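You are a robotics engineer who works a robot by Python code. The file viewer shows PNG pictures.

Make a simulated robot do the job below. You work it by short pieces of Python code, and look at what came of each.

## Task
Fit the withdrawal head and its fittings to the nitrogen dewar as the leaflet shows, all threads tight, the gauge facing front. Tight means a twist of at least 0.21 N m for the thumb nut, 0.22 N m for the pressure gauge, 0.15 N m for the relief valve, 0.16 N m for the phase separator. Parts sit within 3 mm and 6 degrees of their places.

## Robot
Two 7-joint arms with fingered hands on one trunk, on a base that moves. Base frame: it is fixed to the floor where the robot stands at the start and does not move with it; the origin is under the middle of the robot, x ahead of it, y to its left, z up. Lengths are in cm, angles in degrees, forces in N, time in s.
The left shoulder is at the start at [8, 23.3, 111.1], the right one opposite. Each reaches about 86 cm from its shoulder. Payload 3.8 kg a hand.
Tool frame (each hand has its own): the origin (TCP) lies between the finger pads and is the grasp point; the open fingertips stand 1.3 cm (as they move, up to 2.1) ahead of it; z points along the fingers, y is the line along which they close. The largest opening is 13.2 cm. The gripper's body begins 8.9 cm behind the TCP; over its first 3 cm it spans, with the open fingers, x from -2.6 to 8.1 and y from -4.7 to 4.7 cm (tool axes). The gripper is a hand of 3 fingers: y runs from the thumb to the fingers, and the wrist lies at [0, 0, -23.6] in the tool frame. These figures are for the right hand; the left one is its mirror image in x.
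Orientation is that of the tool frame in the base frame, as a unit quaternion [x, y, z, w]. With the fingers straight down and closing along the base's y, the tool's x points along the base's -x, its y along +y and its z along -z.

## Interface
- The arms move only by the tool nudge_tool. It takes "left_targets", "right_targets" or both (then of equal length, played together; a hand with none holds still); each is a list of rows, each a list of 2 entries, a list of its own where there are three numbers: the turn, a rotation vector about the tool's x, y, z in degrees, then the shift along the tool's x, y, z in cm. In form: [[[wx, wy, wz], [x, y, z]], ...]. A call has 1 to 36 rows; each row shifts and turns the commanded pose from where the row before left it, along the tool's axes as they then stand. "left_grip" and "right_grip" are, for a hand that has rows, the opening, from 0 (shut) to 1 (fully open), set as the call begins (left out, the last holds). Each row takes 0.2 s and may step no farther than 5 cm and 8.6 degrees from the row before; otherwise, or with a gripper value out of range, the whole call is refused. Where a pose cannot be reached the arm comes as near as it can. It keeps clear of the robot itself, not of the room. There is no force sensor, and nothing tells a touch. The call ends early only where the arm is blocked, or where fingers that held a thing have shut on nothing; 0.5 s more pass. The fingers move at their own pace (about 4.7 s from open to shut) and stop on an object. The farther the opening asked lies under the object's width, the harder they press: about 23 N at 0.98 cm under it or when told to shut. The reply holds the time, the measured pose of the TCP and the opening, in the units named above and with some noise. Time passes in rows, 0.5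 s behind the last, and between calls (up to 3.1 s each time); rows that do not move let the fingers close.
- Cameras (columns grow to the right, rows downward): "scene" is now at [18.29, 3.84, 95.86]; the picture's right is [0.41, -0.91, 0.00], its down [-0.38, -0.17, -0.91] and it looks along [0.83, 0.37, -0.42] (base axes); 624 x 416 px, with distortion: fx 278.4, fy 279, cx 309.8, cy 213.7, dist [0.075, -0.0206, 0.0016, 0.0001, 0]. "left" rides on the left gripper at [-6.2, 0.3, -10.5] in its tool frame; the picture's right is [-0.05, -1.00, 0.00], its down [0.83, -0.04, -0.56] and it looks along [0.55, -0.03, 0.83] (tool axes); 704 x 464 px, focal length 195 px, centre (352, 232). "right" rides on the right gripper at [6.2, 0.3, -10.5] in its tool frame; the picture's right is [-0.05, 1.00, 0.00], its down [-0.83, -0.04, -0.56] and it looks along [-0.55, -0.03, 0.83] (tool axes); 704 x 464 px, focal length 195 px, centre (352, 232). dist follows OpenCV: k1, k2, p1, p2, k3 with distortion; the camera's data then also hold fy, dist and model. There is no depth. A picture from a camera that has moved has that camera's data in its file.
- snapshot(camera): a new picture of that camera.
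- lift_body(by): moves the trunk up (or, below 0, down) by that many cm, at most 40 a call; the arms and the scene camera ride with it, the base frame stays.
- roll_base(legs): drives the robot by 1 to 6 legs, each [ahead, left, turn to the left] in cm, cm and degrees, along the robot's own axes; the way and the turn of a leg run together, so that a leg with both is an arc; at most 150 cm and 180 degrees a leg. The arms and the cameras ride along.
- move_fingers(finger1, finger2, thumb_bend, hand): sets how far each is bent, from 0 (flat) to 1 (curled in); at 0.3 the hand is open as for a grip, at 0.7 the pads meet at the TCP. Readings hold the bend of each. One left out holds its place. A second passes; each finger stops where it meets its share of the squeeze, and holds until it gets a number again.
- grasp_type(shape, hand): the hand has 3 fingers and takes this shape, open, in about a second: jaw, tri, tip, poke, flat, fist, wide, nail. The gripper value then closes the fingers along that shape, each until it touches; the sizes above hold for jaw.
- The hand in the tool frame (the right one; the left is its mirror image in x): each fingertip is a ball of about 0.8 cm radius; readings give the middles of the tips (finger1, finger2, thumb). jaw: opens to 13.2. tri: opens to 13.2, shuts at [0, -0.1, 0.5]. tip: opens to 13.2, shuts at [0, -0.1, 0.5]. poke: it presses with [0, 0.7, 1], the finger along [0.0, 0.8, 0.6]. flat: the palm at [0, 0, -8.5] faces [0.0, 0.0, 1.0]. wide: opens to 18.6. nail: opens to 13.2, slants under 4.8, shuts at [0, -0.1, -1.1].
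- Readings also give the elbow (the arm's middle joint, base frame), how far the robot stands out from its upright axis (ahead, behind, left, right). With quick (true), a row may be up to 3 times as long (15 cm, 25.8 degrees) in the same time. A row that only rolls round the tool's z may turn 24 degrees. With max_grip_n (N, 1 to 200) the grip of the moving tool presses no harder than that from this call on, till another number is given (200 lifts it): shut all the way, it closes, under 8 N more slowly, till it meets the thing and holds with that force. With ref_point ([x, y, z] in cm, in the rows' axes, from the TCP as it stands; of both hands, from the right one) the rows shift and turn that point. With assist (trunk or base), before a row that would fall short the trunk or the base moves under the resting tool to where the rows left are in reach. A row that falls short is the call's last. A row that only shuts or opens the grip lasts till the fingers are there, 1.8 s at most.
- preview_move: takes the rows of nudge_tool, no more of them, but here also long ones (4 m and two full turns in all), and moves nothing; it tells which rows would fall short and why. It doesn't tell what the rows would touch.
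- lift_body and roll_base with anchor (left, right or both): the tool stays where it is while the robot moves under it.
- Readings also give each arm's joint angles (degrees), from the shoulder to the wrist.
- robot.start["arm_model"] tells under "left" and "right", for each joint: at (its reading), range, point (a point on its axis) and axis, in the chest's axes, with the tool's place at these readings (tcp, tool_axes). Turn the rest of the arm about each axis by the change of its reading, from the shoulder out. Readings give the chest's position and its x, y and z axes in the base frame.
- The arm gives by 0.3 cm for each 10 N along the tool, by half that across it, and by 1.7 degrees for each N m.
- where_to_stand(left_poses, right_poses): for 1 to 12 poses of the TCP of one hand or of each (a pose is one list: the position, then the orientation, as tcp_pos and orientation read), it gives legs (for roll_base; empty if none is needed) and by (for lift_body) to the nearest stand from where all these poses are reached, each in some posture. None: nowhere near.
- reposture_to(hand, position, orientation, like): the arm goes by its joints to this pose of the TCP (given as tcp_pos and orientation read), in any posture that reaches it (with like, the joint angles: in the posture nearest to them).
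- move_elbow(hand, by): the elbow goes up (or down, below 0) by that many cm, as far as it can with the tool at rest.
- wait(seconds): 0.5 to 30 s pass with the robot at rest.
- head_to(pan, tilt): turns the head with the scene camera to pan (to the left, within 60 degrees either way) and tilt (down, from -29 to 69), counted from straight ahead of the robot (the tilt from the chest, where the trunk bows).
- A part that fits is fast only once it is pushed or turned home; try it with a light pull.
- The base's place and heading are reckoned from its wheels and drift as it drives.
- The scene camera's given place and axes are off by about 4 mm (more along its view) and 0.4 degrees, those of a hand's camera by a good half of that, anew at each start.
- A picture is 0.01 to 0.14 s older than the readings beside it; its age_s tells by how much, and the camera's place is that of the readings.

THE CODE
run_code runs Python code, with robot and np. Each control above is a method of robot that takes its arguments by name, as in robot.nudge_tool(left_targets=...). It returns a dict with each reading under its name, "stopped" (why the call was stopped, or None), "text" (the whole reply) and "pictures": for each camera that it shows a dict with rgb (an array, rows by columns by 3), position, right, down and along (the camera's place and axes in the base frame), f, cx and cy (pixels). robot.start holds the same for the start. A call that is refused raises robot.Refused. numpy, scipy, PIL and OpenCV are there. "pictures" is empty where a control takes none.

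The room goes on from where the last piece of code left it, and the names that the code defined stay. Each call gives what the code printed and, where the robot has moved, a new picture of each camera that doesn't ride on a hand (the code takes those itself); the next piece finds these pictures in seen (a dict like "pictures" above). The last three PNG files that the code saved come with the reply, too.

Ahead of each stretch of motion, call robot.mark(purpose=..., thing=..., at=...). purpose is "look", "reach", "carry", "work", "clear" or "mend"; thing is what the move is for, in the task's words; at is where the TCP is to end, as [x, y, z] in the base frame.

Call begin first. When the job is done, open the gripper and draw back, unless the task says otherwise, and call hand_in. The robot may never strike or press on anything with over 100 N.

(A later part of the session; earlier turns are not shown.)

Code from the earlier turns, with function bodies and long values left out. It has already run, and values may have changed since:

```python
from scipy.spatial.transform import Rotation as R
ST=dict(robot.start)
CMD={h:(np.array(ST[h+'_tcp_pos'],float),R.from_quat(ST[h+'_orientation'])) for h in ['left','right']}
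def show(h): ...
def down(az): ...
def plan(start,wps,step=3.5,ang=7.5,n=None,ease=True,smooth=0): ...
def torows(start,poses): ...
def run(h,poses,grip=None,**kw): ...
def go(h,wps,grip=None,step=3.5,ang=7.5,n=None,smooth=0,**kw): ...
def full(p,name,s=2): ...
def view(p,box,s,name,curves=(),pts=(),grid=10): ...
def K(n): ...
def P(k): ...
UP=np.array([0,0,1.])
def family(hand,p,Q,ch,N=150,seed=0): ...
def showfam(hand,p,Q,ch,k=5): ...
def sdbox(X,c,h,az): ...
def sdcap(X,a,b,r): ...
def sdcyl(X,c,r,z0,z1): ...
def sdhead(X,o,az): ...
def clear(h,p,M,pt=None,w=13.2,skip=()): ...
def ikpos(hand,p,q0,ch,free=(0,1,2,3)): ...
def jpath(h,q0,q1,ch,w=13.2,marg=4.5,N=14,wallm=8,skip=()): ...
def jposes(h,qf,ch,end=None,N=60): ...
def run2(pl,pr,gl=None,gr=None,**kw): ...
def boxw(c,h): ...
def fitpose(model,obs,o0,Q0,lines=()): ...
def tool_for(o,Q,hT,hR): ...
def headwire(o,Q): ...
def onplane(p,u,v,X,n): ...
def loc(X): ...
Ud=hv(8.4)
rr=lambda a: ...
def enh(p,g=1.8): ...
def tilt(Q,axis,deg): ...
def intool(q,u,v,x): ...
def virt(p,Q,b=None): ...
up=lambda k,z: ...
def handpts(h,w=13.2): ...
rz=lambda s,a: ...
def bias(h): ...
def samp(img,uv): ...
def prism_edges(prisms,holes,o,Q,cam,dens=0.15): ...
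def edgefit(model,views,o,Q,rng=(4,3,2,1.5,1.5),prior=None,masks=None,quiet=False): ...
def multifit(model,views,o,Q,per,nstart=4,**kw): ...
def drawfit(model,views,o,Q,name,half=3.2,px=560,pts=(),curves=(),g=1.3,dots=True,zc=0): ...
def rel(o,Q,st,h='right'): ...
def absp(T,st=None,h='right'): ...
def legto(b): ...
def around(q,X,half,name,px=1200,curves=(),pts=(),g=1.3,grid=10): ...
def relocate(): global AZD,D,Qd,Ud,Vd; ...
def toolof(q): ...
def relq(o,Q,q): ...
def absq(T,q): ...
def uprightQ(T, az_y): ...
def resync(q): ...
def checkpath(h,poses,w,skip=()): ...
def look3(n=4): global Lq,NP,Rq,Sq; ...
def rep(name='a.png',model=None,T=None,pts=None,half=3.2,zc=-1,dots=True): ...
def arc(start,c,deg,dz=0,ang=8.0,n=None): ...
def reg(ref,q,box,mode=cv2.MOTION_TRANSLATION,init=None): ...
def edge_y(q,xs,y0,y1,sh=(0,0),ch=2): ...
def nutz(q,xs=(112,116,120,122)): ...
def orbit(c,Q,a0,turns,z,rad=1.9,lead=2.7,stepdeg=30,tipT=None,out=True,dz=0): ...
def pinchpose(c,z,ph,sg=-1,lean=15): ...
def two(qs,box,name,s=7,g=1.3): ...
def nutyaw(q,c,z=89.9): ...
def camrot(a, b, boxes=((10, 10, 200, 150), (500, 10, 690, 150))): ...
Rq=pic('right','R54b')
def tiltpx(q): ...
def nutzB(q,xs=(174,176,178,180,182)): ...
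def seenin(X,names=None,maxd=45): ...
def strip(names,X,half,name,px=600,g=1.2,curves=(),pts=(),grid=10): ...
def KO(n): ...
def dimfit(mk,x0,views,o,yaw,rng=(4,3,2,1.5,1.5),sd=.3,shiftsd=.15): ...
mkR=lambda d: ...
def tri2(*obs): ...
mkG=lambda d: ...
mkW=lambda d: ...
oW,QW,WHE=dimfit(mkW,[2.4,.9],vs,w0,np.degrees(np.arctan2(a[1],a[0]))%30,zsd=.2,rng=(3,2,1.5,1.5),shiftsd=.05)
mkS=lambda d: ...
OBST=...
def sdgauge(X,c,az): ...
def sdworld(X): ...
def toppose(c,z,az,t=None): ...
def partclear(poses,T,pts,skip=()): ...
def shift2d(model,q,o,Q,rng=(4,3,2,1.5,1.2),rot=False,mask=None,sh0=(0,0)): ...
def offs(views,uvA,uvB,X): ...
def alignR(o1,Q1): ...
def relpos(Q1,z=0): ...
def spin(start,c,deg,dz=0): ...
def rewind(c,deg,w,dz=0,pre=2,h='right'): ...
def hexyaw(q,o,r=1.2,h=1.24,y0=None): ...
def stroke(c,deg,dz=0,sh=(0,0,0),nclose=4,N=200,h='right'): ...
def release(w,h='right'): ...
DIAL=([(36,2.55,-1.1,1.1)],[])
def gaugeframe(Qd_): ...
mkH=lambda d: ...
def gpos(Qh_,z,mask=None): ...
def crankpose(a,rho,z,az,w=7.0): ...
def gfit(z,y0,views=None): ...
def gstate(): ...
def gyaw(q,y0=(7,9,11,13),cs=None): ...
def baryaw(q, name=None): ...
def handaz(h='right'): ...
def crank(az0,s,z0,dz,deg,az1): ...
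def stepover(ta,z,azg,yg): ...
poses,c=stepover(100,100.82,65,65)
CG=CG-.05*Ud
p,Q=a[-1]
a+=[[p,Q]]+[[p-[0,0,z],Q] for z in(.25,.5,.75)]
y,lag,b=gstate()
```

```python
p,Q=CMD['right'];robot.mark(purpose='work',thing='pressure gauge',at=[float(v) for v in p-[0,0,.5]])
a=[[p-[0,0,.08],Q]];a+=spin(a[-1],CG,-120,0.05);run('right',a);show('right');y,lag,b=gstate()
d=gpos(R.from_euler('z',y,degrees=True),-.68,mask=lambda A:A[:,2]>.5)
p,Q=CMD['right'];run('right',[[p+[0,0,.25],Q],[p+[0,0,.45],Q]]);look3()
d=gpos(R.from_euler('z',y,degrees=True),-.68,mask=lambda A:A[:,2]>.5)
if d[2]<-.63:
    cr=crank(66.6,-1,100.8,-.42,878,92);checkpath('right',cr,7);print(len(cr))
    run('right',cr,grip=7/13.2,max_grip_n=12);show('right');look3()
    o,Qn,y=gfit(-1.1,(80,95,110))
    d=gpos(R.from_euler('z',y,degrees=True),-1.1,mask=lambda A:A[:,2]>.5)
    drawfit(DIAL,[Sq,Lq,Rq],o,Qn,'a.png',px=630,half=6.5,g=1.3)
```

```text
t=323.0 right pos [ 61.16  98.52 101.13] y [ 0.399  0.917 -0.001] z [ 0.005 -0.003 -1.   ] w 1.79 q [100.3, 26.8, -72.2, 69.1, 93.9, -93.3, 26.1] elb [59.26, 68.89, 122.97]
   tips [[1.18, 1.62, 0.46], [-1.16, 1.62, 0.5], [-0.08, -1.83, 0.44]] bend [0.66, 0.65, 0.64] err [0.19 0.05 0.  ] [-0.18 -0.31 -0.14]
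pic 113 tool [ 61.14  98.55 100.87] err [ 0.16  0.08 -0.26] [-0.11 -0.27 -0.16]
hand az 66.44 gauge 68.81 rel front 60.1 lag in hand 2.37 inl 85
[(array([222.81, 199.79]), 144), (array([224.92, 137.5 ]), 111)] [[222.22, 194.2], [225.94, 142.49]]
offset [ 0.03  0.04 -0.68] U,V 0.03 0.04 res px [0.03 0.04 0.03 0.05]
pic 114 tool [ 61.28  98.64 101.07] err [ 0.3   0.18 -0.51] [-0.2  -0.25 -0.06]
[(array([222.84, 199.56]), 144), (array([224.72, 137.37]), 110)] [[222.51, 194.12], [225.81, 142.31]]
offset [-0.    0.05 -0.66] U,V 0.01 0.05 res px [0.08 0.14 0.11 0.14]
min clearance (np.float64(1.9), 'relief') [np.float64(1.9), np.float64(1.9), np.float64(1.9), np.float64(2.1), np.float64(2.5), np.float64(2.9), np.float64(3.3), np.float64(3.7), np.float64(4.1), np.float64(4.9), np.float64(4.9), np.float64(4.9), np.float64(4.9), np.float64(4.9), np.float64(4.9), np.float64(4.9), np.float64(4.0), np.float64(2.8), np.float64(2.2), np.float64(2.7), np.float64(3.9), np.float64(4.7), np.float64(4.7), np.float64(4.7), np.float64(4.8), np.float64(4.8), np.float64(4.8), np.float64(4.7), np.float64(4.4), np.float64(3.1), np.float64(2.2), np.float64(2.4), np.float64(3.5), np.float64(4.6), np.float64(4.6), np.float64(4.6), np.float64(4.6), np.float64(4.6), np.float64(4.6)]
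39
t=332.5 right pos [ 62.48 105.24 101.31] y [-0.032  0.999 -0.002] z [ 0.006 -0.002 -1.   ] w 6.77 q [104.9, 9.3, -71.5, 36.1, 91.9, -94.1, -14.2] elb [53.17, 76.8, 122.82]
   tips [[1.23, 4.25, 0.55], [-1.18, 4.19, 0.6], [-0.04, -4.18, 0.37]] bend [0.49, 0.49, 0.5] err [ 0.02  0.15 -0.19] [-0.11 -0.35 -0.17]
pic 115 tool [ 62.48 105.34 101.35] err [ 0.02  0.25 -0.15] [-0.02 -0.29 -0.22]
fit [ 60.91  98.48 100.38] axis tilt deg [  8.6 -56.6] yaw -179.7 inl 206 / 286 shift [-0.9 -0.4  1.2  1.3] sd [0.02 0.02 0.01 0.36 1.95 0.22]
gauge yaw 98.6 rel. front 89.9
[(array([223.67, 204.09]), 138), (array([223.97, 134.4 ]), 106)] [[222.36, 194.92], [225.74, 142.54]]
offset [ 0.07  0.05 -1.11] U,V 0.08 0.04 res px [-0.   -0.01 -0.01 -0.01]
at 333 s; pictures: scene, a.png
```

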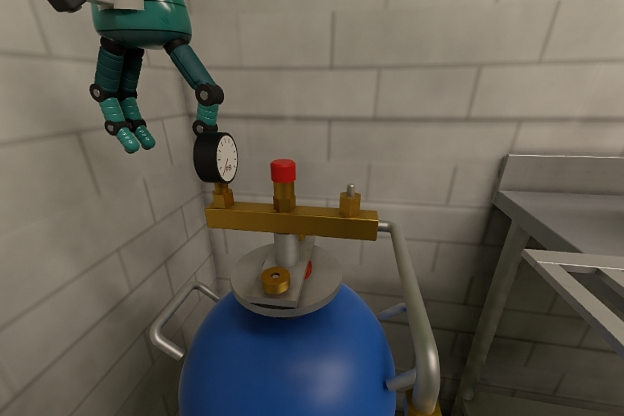

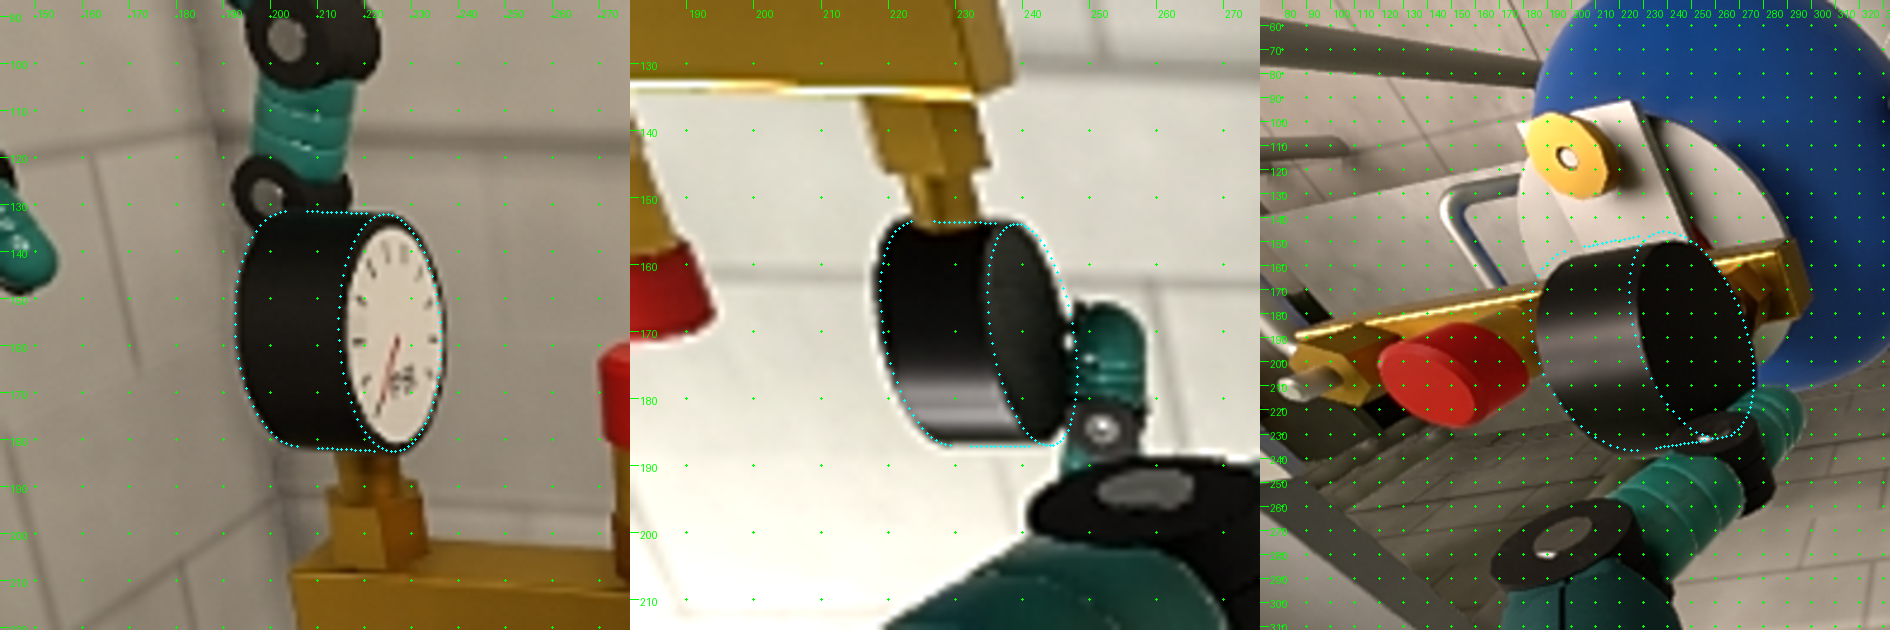

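```python
poses,c=stepover(68,100.5,98.6,98.6)
if c>-.15:
    run('right',poses,grip=4.0/13.2);show('right');y,lag,b=gstate();t=relq(b[0],b[1],Rq)[0];print(t)
    if abs(lag)<5 and abs(t[1])<.35:
        p,Q=CMD['right'];a=[[p,Q]]*5+arc((p,Q),CG,-10,n=1);a+=arc(a[-1],CG,-60,-.03,n=3);a+=arc(a[-1],CG,-24,n=3);a+=arc(a[-1],CG,-7,n=2)
        run('right',a,grip=0,max_grip_n=200);show('right');look3(8)
        o,Qn,y=gyaw(Rq,(5,7,9,11));drawfit(DIAL,[Rq],o,Qn,'a.png',px=1000,half=5.6,g=2.5)
```

```text
[0.0, 0.6, 1.6, 1.1, 1.0, 1.0, 1.5, 0.8, 0.8, 0.8]
t=334.9 right pos [ 61.05  98.58 100.93] y [-0.146  0.989 -0.002] z [ 0.    -0.002 -1.   ] w 4.07 q [99.5, 26.5, -70.9, 69.0, 93.1, -93.9, -5.9] elb [59.53, 68.82, 122.45]
   tips [[1.16, 2.82, 0.54], [-1.2, 2.76, 0.5], [0.02, -2.91, 0.43]] bend [0.58, 0.58, 0.57] err [ 0.11  0.11 -0.19] [-0.11 -0.01 -0.22]
pic 116 tool [ 61.02  98.54 101.06] err [ 0.08  0.06 -0.06] [ 0.04 -0.11 -0.21]
hand az 98.39 gauge 97.19 rel front 88.47 lag in hand -1.19 inl 91
[-0.029 -0.192  0.637]
t=339.3 right pos [ 61.04  98.47 100.95] y [ 0.999 -0.034  0.004] z [ 0.004  0.001 -1.   ] w 1.75 q [101.1, 27.2, -74.2, 69.2, 95.6, -91.8, 94.4] elb [59.31, 68.72, 123.64]
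   tips [[1.15, 1.35, 0.43], [-1.23, 1.72, 0.51], [-0.02, -1.77, 0.48]] bend [0.67, 0.65, 0.64] err [ 0.03  0.06 -0.14] [ 0.08 -0.24  0.46]
pic 117 tool [ 61.18  98.49 101.07] err [ 0.16  0.08 -0.02] [-0.02 -0.29  0.39]
[(5.1, 72), (5.1, 71), (5.1, 70), (5.1, 70), (5.2, 70), (5.1, 70)] [ 61.    98.44 100.55]
at 339 s; pictures: scene, a.png
```

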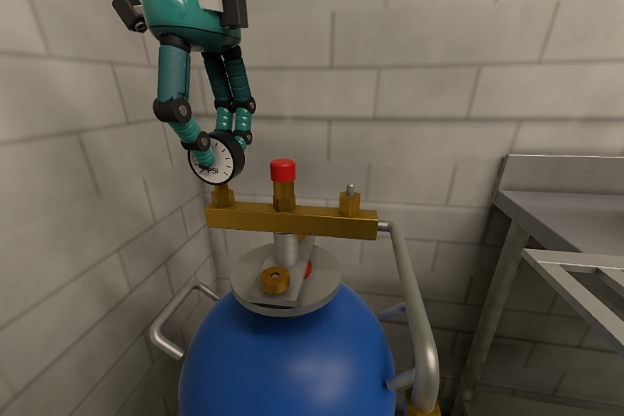

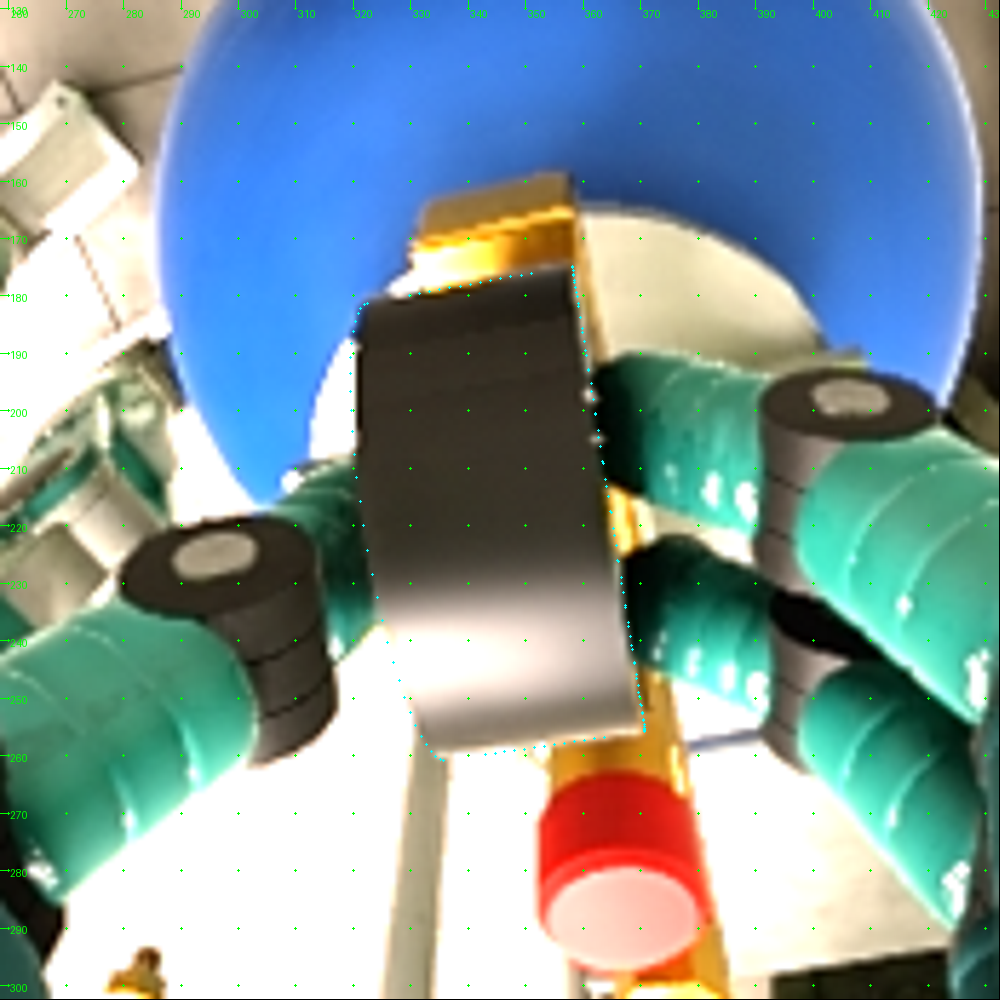

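```python
view(enh(Rq,1.3),(320,152,372,200),18,'a.png',grid=2)
view(enh(Rq,1.1),(345,255,400,325),15,'b.png',grid=2)
for n in ('R115','R116','R113','R109','R100','R112','R107','R117'): print(n,baryaw(K(n)))
```

```text
R115 (array([ 0.22, -0.7 ,  1.17]), np.float64(8.01), 46, 49)
R116 (array([ 0.34, -0.68,  1.15]), np.float64(8.03), 70, 99)
R113 (array([ 0.03, -1.02,  1.14]), np.float64(7.69), 48, 48)
R109 (array([0.33, 0.76, 1.25]), np.float64(9.48), 27, 39)
R100 (array([0.05, 0.16, 1.2 ]), np.float64(8.88), 47, 69)
R112 (array([ 0.25, -0.08,  1.21]), np.float64(8.64), 40, 71)
R107 (array([ 0.01, -1.25,  1.19]), np.float64(7.47), 57, 74)
R117 (array([ 0.09, -0.93,  1.25]), np.float64(7.79), 37, 53)
at 339 s; pictures: a.png, b.png
```

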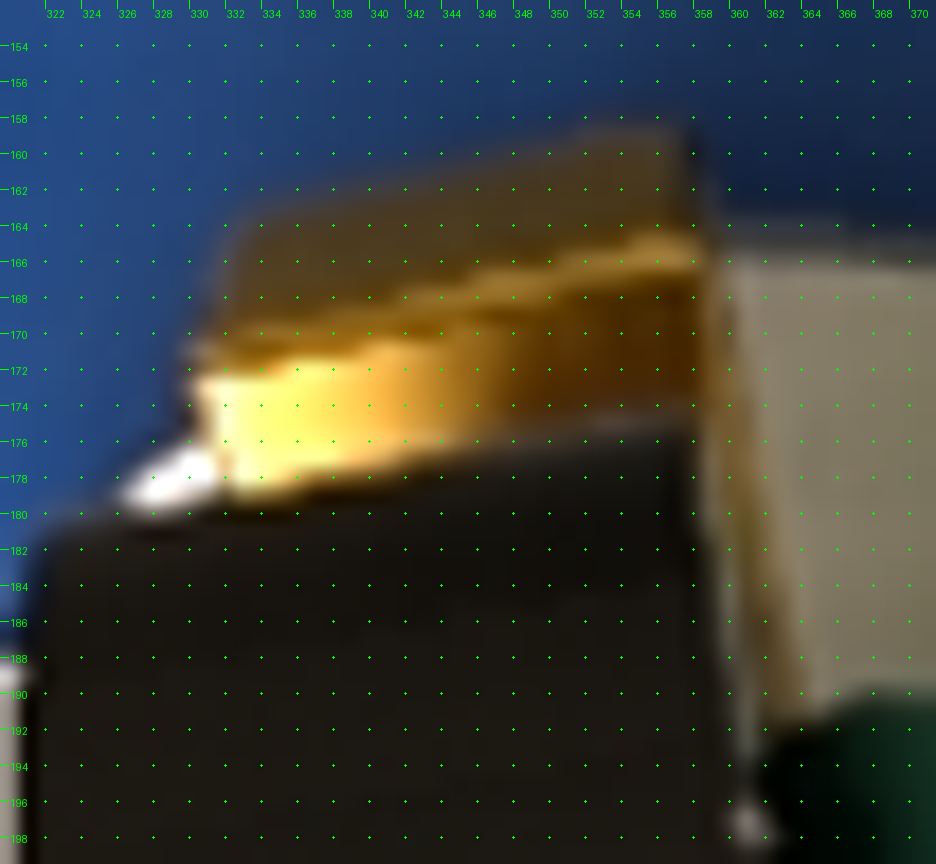

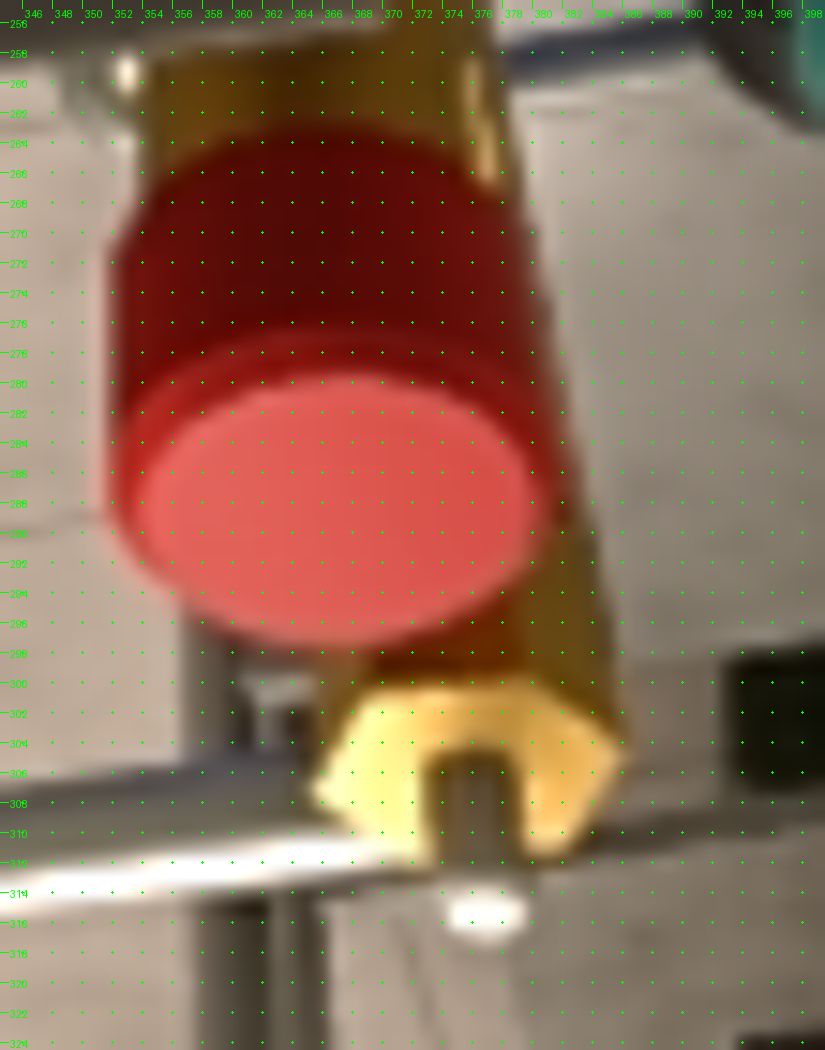

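```python
run('right',arc(CMD['right'],CG,-2,n=1));show('right');look3(8)
o,Qn,y=gyaw(Rq,(3,5,7));print(baryaw(Rq));view(enh(Rq,1.3),(316,152,372,200),18,'a.png',grid=2)
```

```text
t=339.9 right pos [ 61.04  98.48 100.96] y [ 0.998 -0.065  0.001] z [ 0.001 -0.001 -1.   ] w 1.78 q [101.1, 27.2, -74.1, 68.9, 95.8, -91.9, 95.8] elb [59.31, 68.72, 123.64]
   tips [[1.15, 1.35, 0.43], [-1.23, 1.72, 0.51], [-0.02, -1.77, 0.48]] bend [0.67, 0.65, 0.64] err [ 0.03  0.07 -0.13] [-0.08 -0.08  0.67]
pic 118 tool [ 61.13  98.57 101.07] err [ 0.12  0.16 -0.02] [-0.17  0.03  0.77]
[(4.2, 73), (5.5, 64), (5.5, 63), (5.5, 63), (5.5, 63), (5.6, 63)] [ 60.9   98.45 100.41]
(array([ 0.07, -0.91,  1.28]), np.float64(7.81), 38, 52)
at 340 s; pictures: scene, a.png
```

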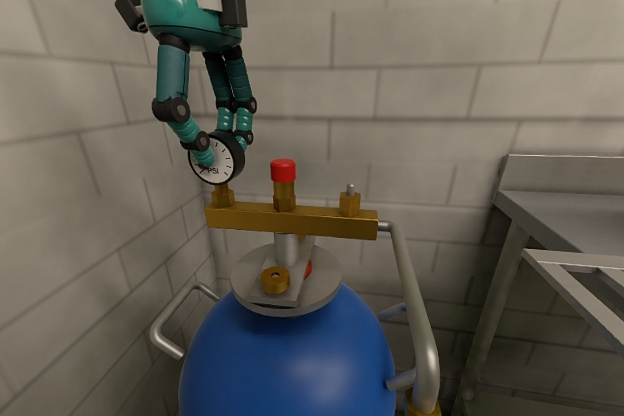

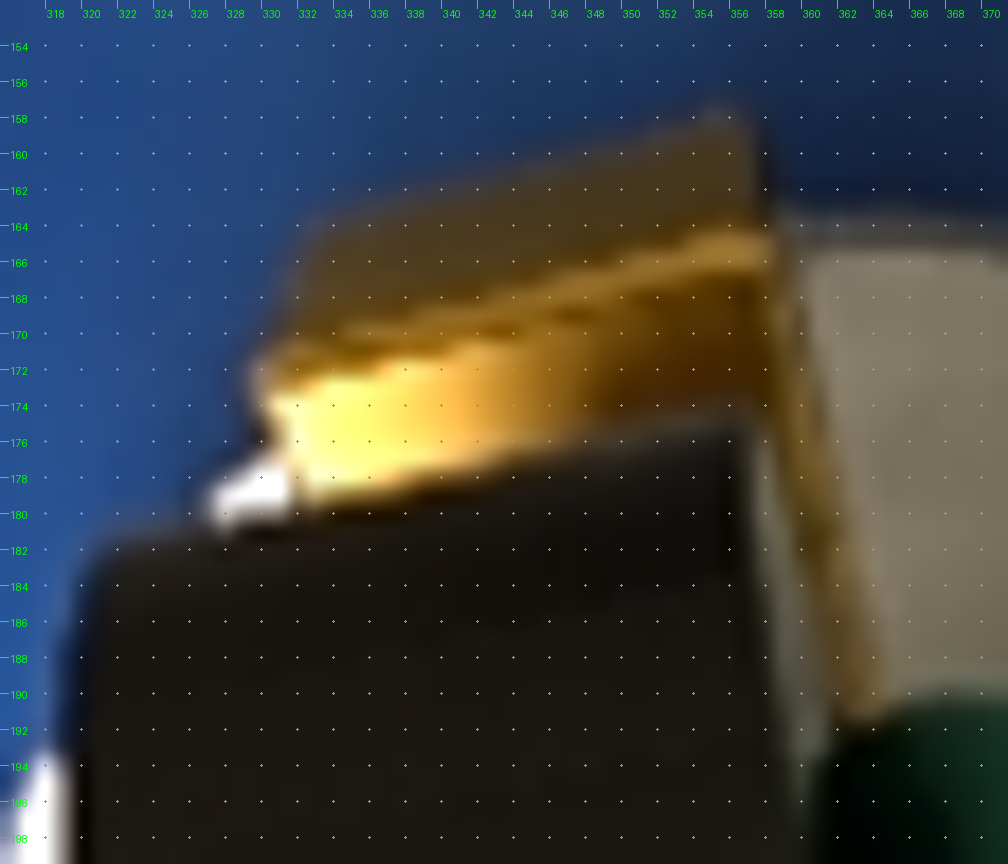

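```python
OBST['gauge']=lambda X:sdgauge(X,np.array([60.95,98.42,100.4]),5.2)
wT=np.array([0,.04,.47]);pg,Qg=toppose(oW,87.9,7.8,wT);p0,Q0=CMD['right']
wps=[(p0+[0,0,5],Q0),(np.array([62,88,106]),down(0)),(np.array([65,50,101]),down(5)),(pg+[-.3,3,7.5],Qg),(pg+[0,0,4.5],Qg)]
poses=[[p0+[0,0,1.2],Q0],[p0+[0,0,3],Q0]]+plan((p0+[0,0,3],Q0),wps,step=4.6,smooth=2);checkpath('right',poses,6.0);print(clear('right',pg,Qg.as_matrix(),None,6.6,('t_wheel','table')))
r=robot.preview_move(right_targets=torows(CMD['right'],poses+[[pg,Qg]]));print(r['text'])
if 'every row is in reach' in r['text']:
    robot.mark(purpose='clear',thing='pressure gauge',at=[float(v) for v in p0+[0,0,5]])
    run('right',[[p0,Q0]]*3,grip=6.6/13.2,max_grip_n=200);show('right');look3();o,Qn,y=gyaw(Rq,(3,5,7));print(baryaw(Rq));drawfit(DIAL,[Rq],o,Qn,'c.png',px=800,half=5.6,g=2)
    robot.mark(purpose='reach',thing='handwheel',at=[float(v) for v in pg])
    run('right',poses);show('right');look3();full(Rq,'a.png')
    o,Qn,_=edgefit(WHE,[Rq],oW,QW,prior=np.array([1,1,.1,.2,.2,3]),rng=(6,4,3,2,1.5));print(relq(o,Qn,Rq)[0])
    drawfit(WHE,[Rq],o,Qn,'b.png',px=800,half=4)
```

```text
min clearance (np.float64(1.6), 'gauge') [np.float64(1.6), np.float64(1.8), np.float64(2.4), np.float64(4.0), np.float64(4.8), np.float64(6.3), np.float64(6.3), np.float64(8.0), np.float64(10.7), np.float64(13.3), np.float64(12.6), np.float64(12.0), np.float64(11.5), np.float64(11.1), np.float64(7.6), np.float64(5.1), np.float64(4.6), np.float64(4.6), np.float64(4.5), np.float64(4.4), np.float64(4.2), np.float64(3.4)]
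(np.float64(2.8), 'leaflet')
every row is in reach
right fingertips at the last pose, as now bent (base frame): [[69.9, 20.1, 87.8], [70.5, 17.8, 87.8], [66.9, 18.5, 87.9]]
t=341.6 right pos [ 61.02  98.48 100.95] y [ 0.997 -0.075 -0.003] z [-0.003 -0.003 -1.   ] w 6.56 q [101.1, 27.1, -74.1, 68.8, 95.9, -92.0, 96.4] elb [59.25, 69.01, 123.42]
   tips [[1.16, 3.96, 0.51], [-1.21, 4.1, 0.64], [-0.01, -4.27, 0.37]] bend [0.5, 0.5, 0.5] err [ 0.01  0.07 -0.14] [-0.16  0.17  0.1 ]
pic 119 tool [ 61.11  98.62 101.02] err [ 0.1   0.22 -0.07] [-0.18  0.17  0.22]
[(5.7, 108), (5.7, 108), (5.6, 107), (5.7, 107), (5.7, 107), (5.6, 106)] [ 60.95  98.54 100.4 ]
(array([-0.13,  0.18,  1.42]), np.float64(8.9), 33, 66)
t=346.6 right pos [68.6  18.67 92.7 ] y [ 0.991  0.134 -0.   ] z [ 0.    -0.003 -1.   ] w 6.57 q [64.0, 120.8, -101.2, 81.1, 125.4, -58.5, -16.6] elb [42.83, 24.99, 130.32]
   tips [[1.13, 4.08, 0.53], [-1.21, 4.1, 0.64], [-0.01, -4.27, 0.37]] bend [0.5, 0.5, 0.5] err [ 0.1  -0.   -0.17] [-0.16 -0.01 -0.1 ]
pic 120 tool [68.68 18.75 92.67] err [ 0.18  0.08 -0.2 ] [-0.14 -0.18  0.03]
fit [68.46 18.67 88.3 ] axis tilt deg [0. 0.] yaw 8.5 inl 112 / 120 shift [] sd [0.01 0.01 0.03 0.19 0.2  0.79]
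[-0.038 -0.243  4.371]
at 347 s; pictures: scene, c.png, a.png, b.png
```

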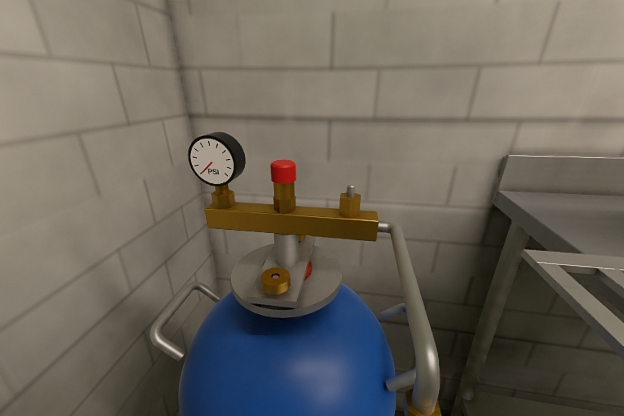

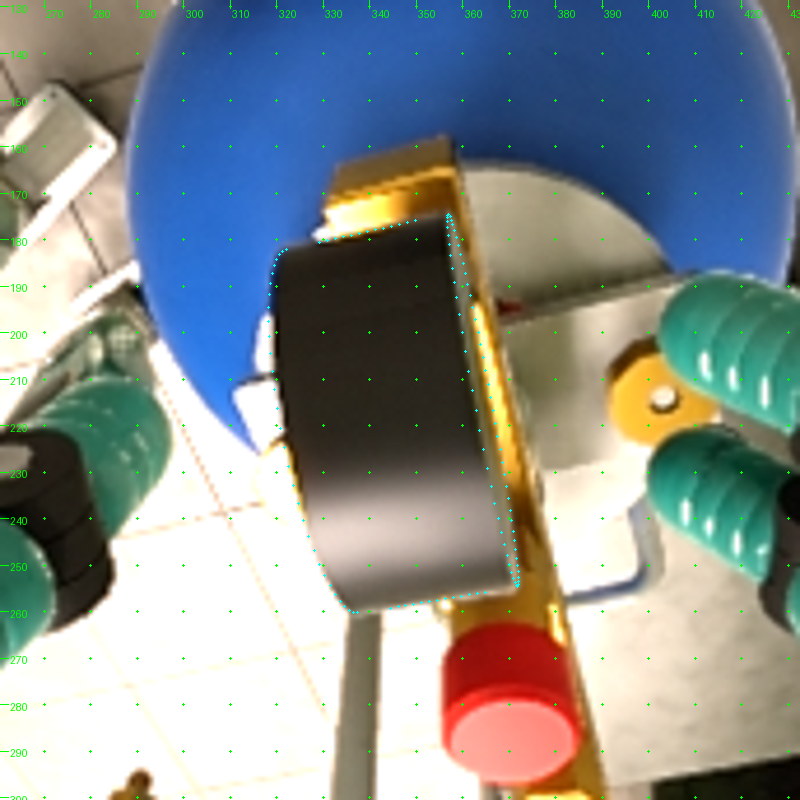

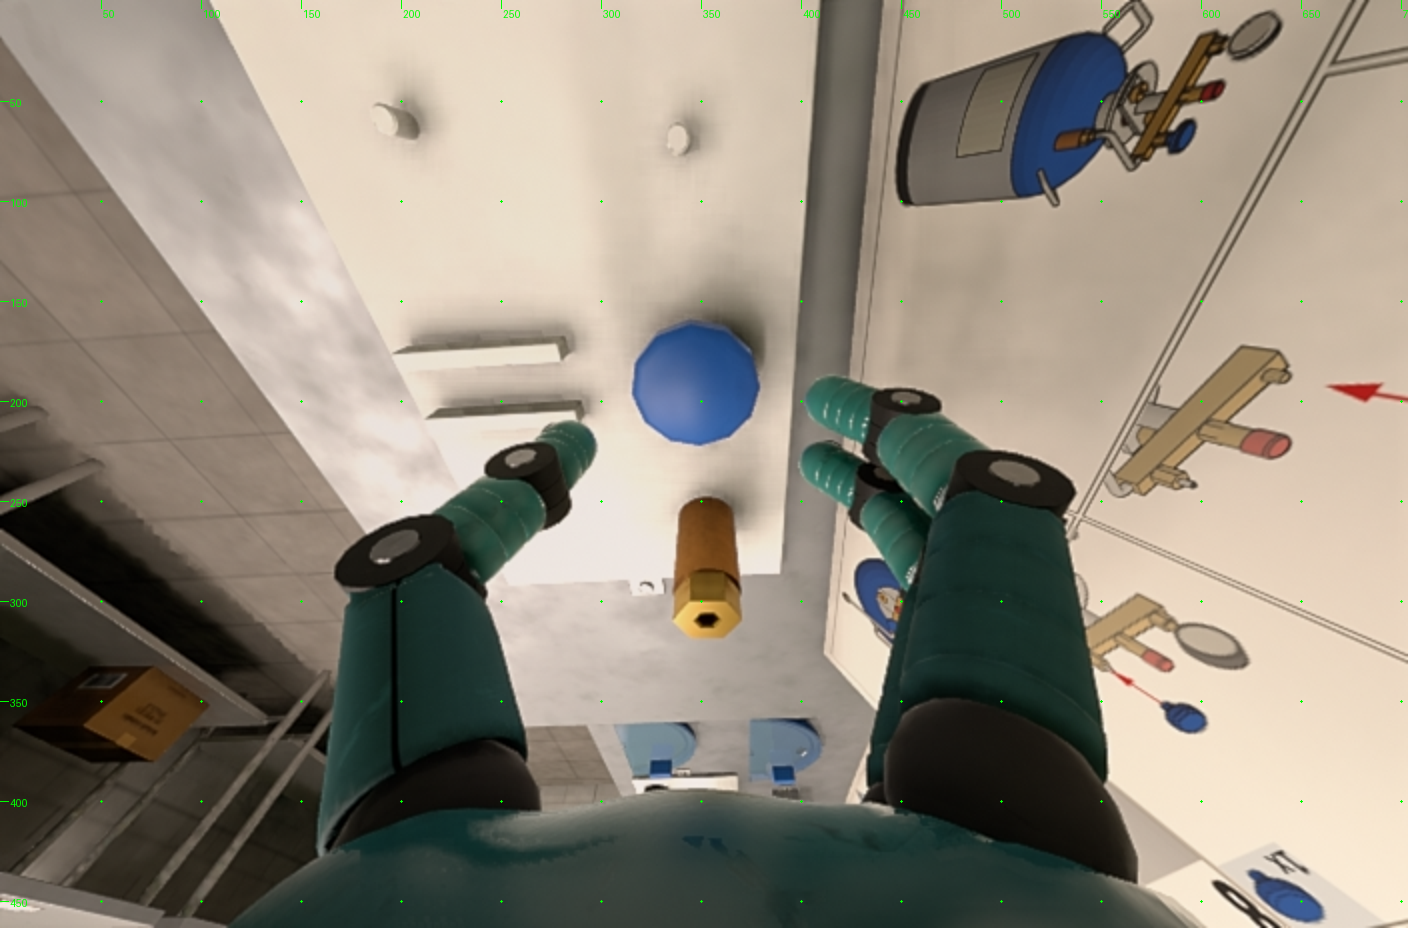

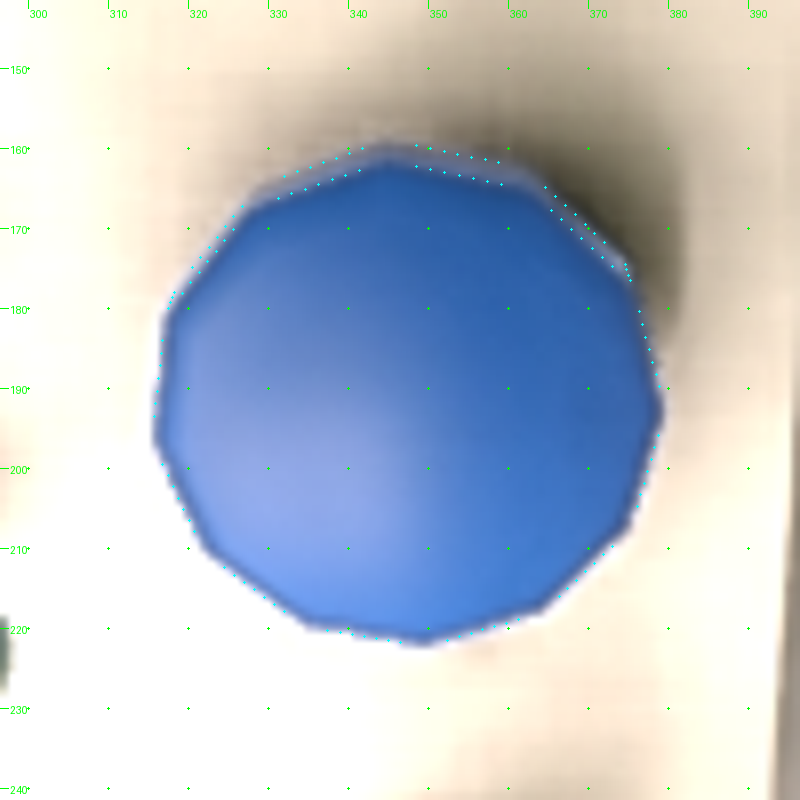

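```python
p,Q=CMD['right'];go('right',[(p+Q.apply([-.04,-.25,4.29]),Q)],step=2);look3()
o,Qn,_=edgefit(WHE,[Rq],oW,QW,prior=np.array([1,1,.3,.2,.2,3]),rng=(6,4,3,2,1.5));print(relq(o,Qn,Rq)[0])
dimfit(mkW,[2.59,.79],[Rq,K('R120'),K('R52'),K('R71'),K('R51')],oW,7.8,zsd=.3,rng=(3,2,1.5,1.5),shiftsd=.03)
drawfit(WHE,[Rq],o,Qn,'b.png',px=800,half=5);full(Rq,'a.png')
```

```text
t=347.6 right pos [68.48 18.85 88.44] y [ 0.991  0.134 -0.   ] z [ 0.    -0.003 -1.   ] w 6.57 q [61.8, 116.7, -105.5, 80.5, 128.5, -51.7, -18.0] elb [44.6, 25.56, 128.97]
   tips [[1.13, 4.08, 0.53], [-1.21, 4.1, 0.64], [-0.01, -4.27, 0.37]] bend [0.5, 0.5, 0.5] err [ 0.22  0.25 -0.14] [-0.16 -0.01 -0.1 ]
pic 121 tool [68.63 18.7  88.46] err [ 0.37  0.1  -0.12] [-0.13 -0.04 -0.02]
fit [68.5  18.51 88.31] axis tilt deg [ 0.1 -0. ] yaw 9.0 inl 115 / 123 shift [] sd [0.   0.01 0.02 0.17 0.23 0.59]
[-0.178 -0.155  0.149]
o [68.51 18.56 88.26] yaw 8.6 dims [2.6  0.78] shifts [-0.2  1.2 -0.5 -1.2  1.7 -0.1  2.   2.9  0.3  0. ] inl 534 580
at 348 s; pictures: scene, b.png, a.png
```

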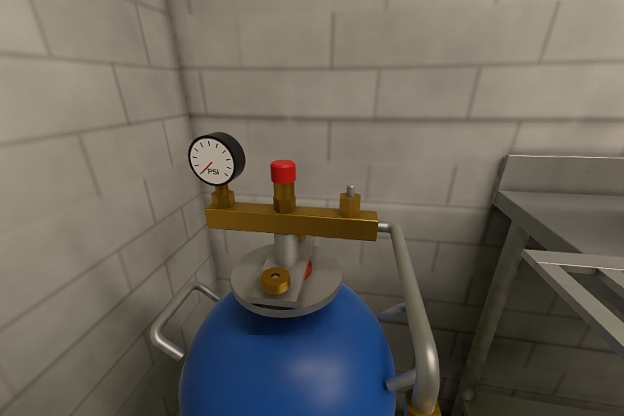

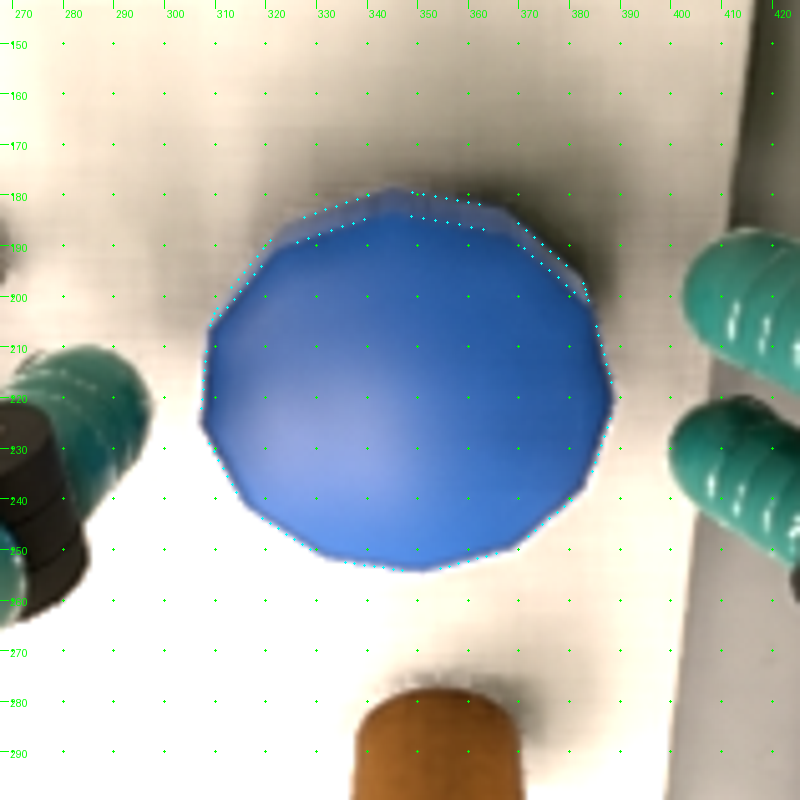

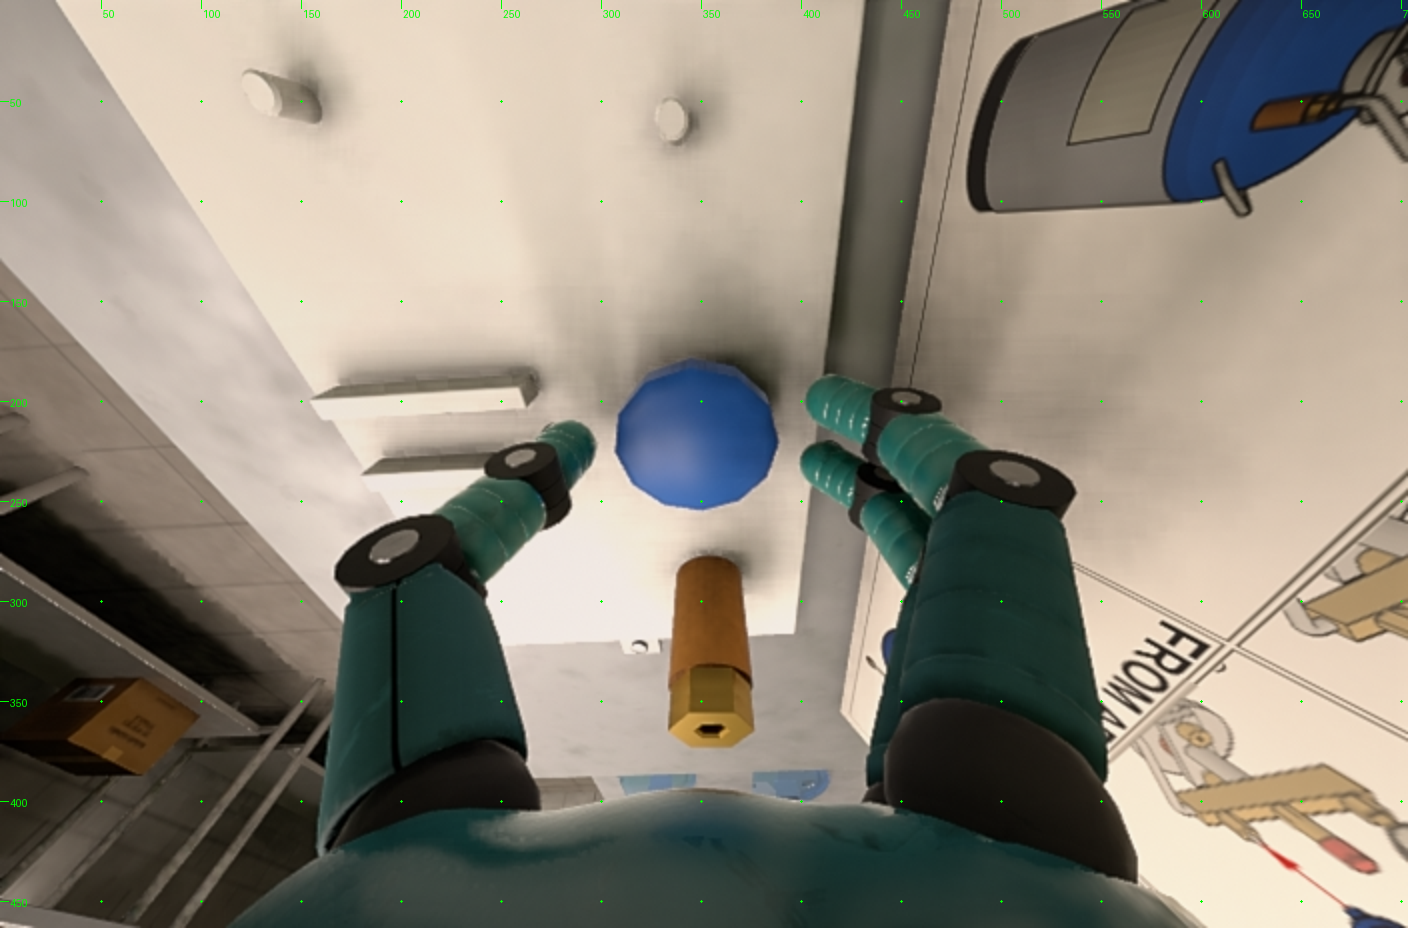

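```python
p,Q=CMD['right'];p1=p+Q.apply([-.17,-.18,.1])
run('right',[[p1,Q]]*5,grip=0,max_grip_n=16);show('right');look3()
o,Qn,_=edgefit(WHE,[Rq],o,Qn,prior=np.array([1,1,.3,3,3,3]),rng=(4,3,2,1.5));TW=relq(o,Qn,Rq);print(TW[0],TW[1].apply(UP))
OBST.pop('t_wheel',None);PS=P('h_stem')-.1*Ud
hov=PS+[0,0,1.1+2.35]-Q.apply(TW[0])-[.12,.08,0];p0=p1
wps=[(p0+[-.5,2,7],Q),(np.array([66,45,100]),Q),(hov+[.3,-8,2],Q),(hov+[0,-1,1.2],Q),(hov,Q)]
poses=[[p0+[0,0,.5],Q],[p0+[0,0,1.7],Q]]+plan((p0+[0,0,1.7],Q),wps,step=4.5,smooth=1);checkpath('right',poses,4.8,skip=('table',));partclear(poses,TW,[[0,0,-1.4,1.2]],('table',))
if 4.2<ST['right_gripper_width']<5.4 and abs(TW[1].apply(UP)[2])>.995:
    robot.mark(purpose='carry',thing='handwheel',at=[float(v) for v in hov-[0,0,2]])
    run('right',poses);show('right');look3()
    o1,Q1=absq(TW,Rq);WH2=([(12,2.6,-.78,0),(20,.9,-2.35,-.78)],[])
    o1,Q1,_=edgefit(WHE,[Rq,Sq,Lq],o1,Q1,prior=np.array([.3,.3,.3,8,8,10]),rng=(4,3,2,1.5,1.5))
    drawfit(WH2,[Rq,Sq,Lq],o1,Q1,'a.png',px=630,zc=-2,half=4.5,pts=[PS],g=1.4)
```

```text
t=349.1 right pos [68.26 18.53 88.36] y [ 0.991  0.134 -0.   ] z [ 0.    -0.003 -1.   ] w 4.39 q [61.5, 116.8, -105.9, 80.5, 129.0, -51.2, -18.5] elb [44.96, 25.51, 129.04]
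   tips [[1.2, 2.94, 0.53], [-1.23, 3.03, 0.48], [0.02, -3.09, 0.48]] bend [0.56, 0.57, 0.57] err [ 0.15  0.12 -0.12] [-0.16 -0.01 -0.1 ]
pic 122 tool [68.31 18.62 88.33] err [ 0.21  0.21 -0.15] [-0.11 -0.08  0.05]
fit [68.4  18.68 88.37] axis tilt deg [ 0.3 -0.3] yaw 8.2 inl 91 / 95 shift [] sd [0.01 0.01 0.03 0.41 0.4  0.7 ]
[ 0.048  0.095 -0.037] [-0.008  0.005 -1.   ]
min clearance (np.float64(2.6), 'valve') [np.float64(4.1), np.float64(4.3), np.float64(4.9), np.float64(5.3), np.float64(5.4), np.float64(5.2), np.float64(5.1), np.float64(4.9), np.float64(6.0), np.float64(9.0), np.float64(10.8), np.float64(11.2), np.float64(11.7), np.float64(12.2), np.float64(11.1), np.float64(8.6), np.float64(5.3), np.float64(3.5), np.float64(2.6)]
part [(5.5, 't_sep'), (5.5, 't_sep'), (6.6, 't_sep'), (8.7, 'leaflet'), (8.8, 'leaflet'), (8.6, 'leaflet'), (8.5, 'leaflet'), (8.4, 'leaflet'), (9.5, 'leaflet'), (11.0, 'fork'), (9.7, 'fork'), (9.9, 'fork'), (10.4, 'fork'), (11.2, 'fork'), (10.9, 'pipe'), (8.1, 'pipe'), (4.9, 'valve'), (2.2, 'valve'), (0.9, 'valve')]
t=353.5 right pos [ 62.6   84.61 101.54] y [ 0.991  0.134 -0.   ] z [ 0.    -0.003 -1.   ] w 4.37 q [93.3, 51.8, -69.7, 99.0, 96.6, -93.0, 88.9] elb [63.26, 54.64, 123.41]
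   tips [[1.2, 2.94, 0.53], [-1.23, 3.03, 0.48], [0.03, -3.02, 0.36]] bend [0.56, 0.57, 0.57] err [-0.01  0.18 -0.02] [-0.16 -0.01 -0.1 ]
pic 123 tool [ 62.77  84.53 101.52] err [ 0.17  0.1  -0.04] [-0.15 -0.05 -0.02]
fit [ 62.86  84.6  101.55] axis tilt deg [-0.3  0.5] yaw 8.1 inl 158 / 227 shift [-0.5  0.6 -0.4 -0.2] sd [0.01 0.01 0.02 0.23 0.31 0.81]
at 354 s; pictures: scene, a.png
```

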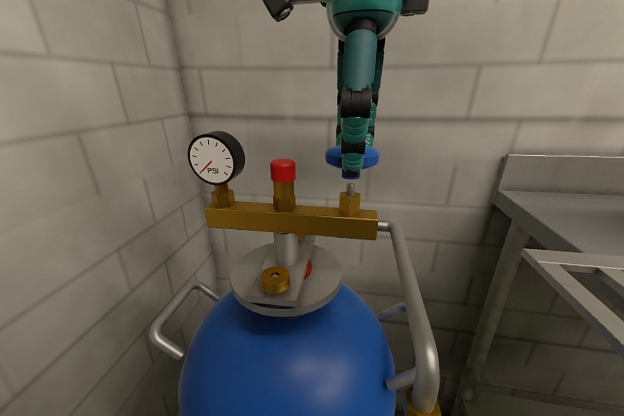

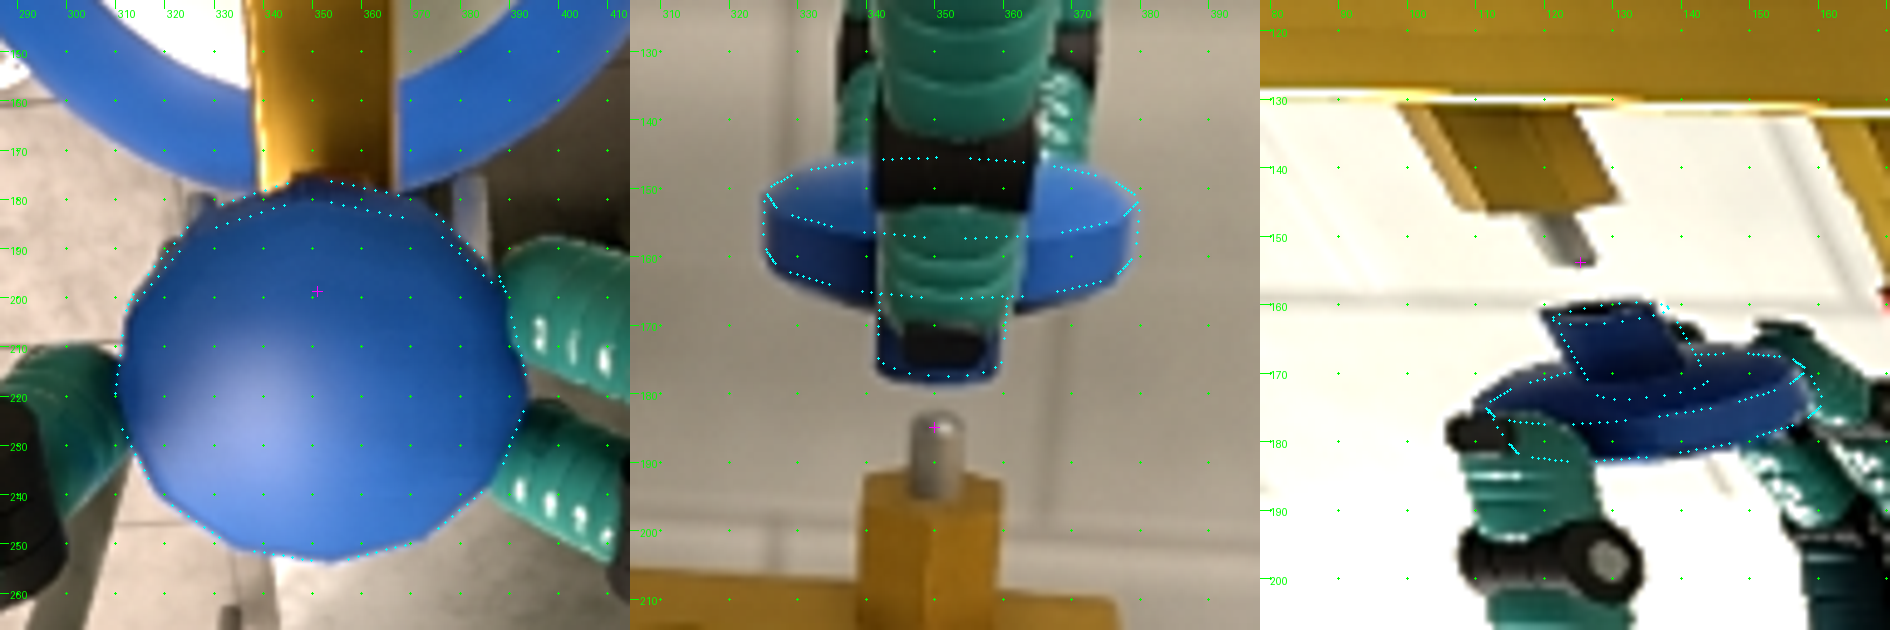

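```python
HUB=([(20,.88,0,1.2)],[]);STEM=([(16,.41,-1.1,-.08)],[])
A=[shift2d(HUB,q,o1-[0,0,2.4],R.identity(),rng=(2.5,2,1.5,1.2),mask=lambda A:A[:,2]<.9,sh0=s) for q,s in((Sq,(-.4,.4)),(Lq,(-1.5,0)))];print(A)
B=[shift2d(STEM,q,PS,R.identity(),rng=(2,1.5,1.2),mask=lambda A:A[:,2]>-.9,sh0=s) for q,s in((Sq,(.3,0)),(Lq,(-.6,0)))];print(B)
BS=[b[0] for b in B];d=offs([Sq,Lq],[a[0] for a in A],BS,PS+[0,0,.5])
view(enh(Sq,1.5),(334,164,368,200),22,'a.png',grid=2)
view(enh(Lq,1.1),(108,140,144,176),22,'b.png',grid=2)
```

```text
[(array([350.195, 176.186]), np.float64(-0.0010058088186642115), np.float64(1.9797564202870387e-06), np.int64(30)), (array([127.809, 160.595]), np.float64(-0.004165761323790904), np.float64(9.79052425097319e-05), np.int64(54))]
[(array([350.594, 183.625]), np.float64(2.4585776447113817e-05), np.float64(1.4211509896531724e-05), np.int64(36)), (array([124.786, 154.418]), np.float64(0.0030799225996095045), np.float64(-9.66329809609907e-05), np.int64(30))]
offset [-0.18  0.06  0.82] U,V -0.17 0.09 res px [0.02 0.03 0.02 0.02]
at 354 s; pictures: a.png, b.png
```

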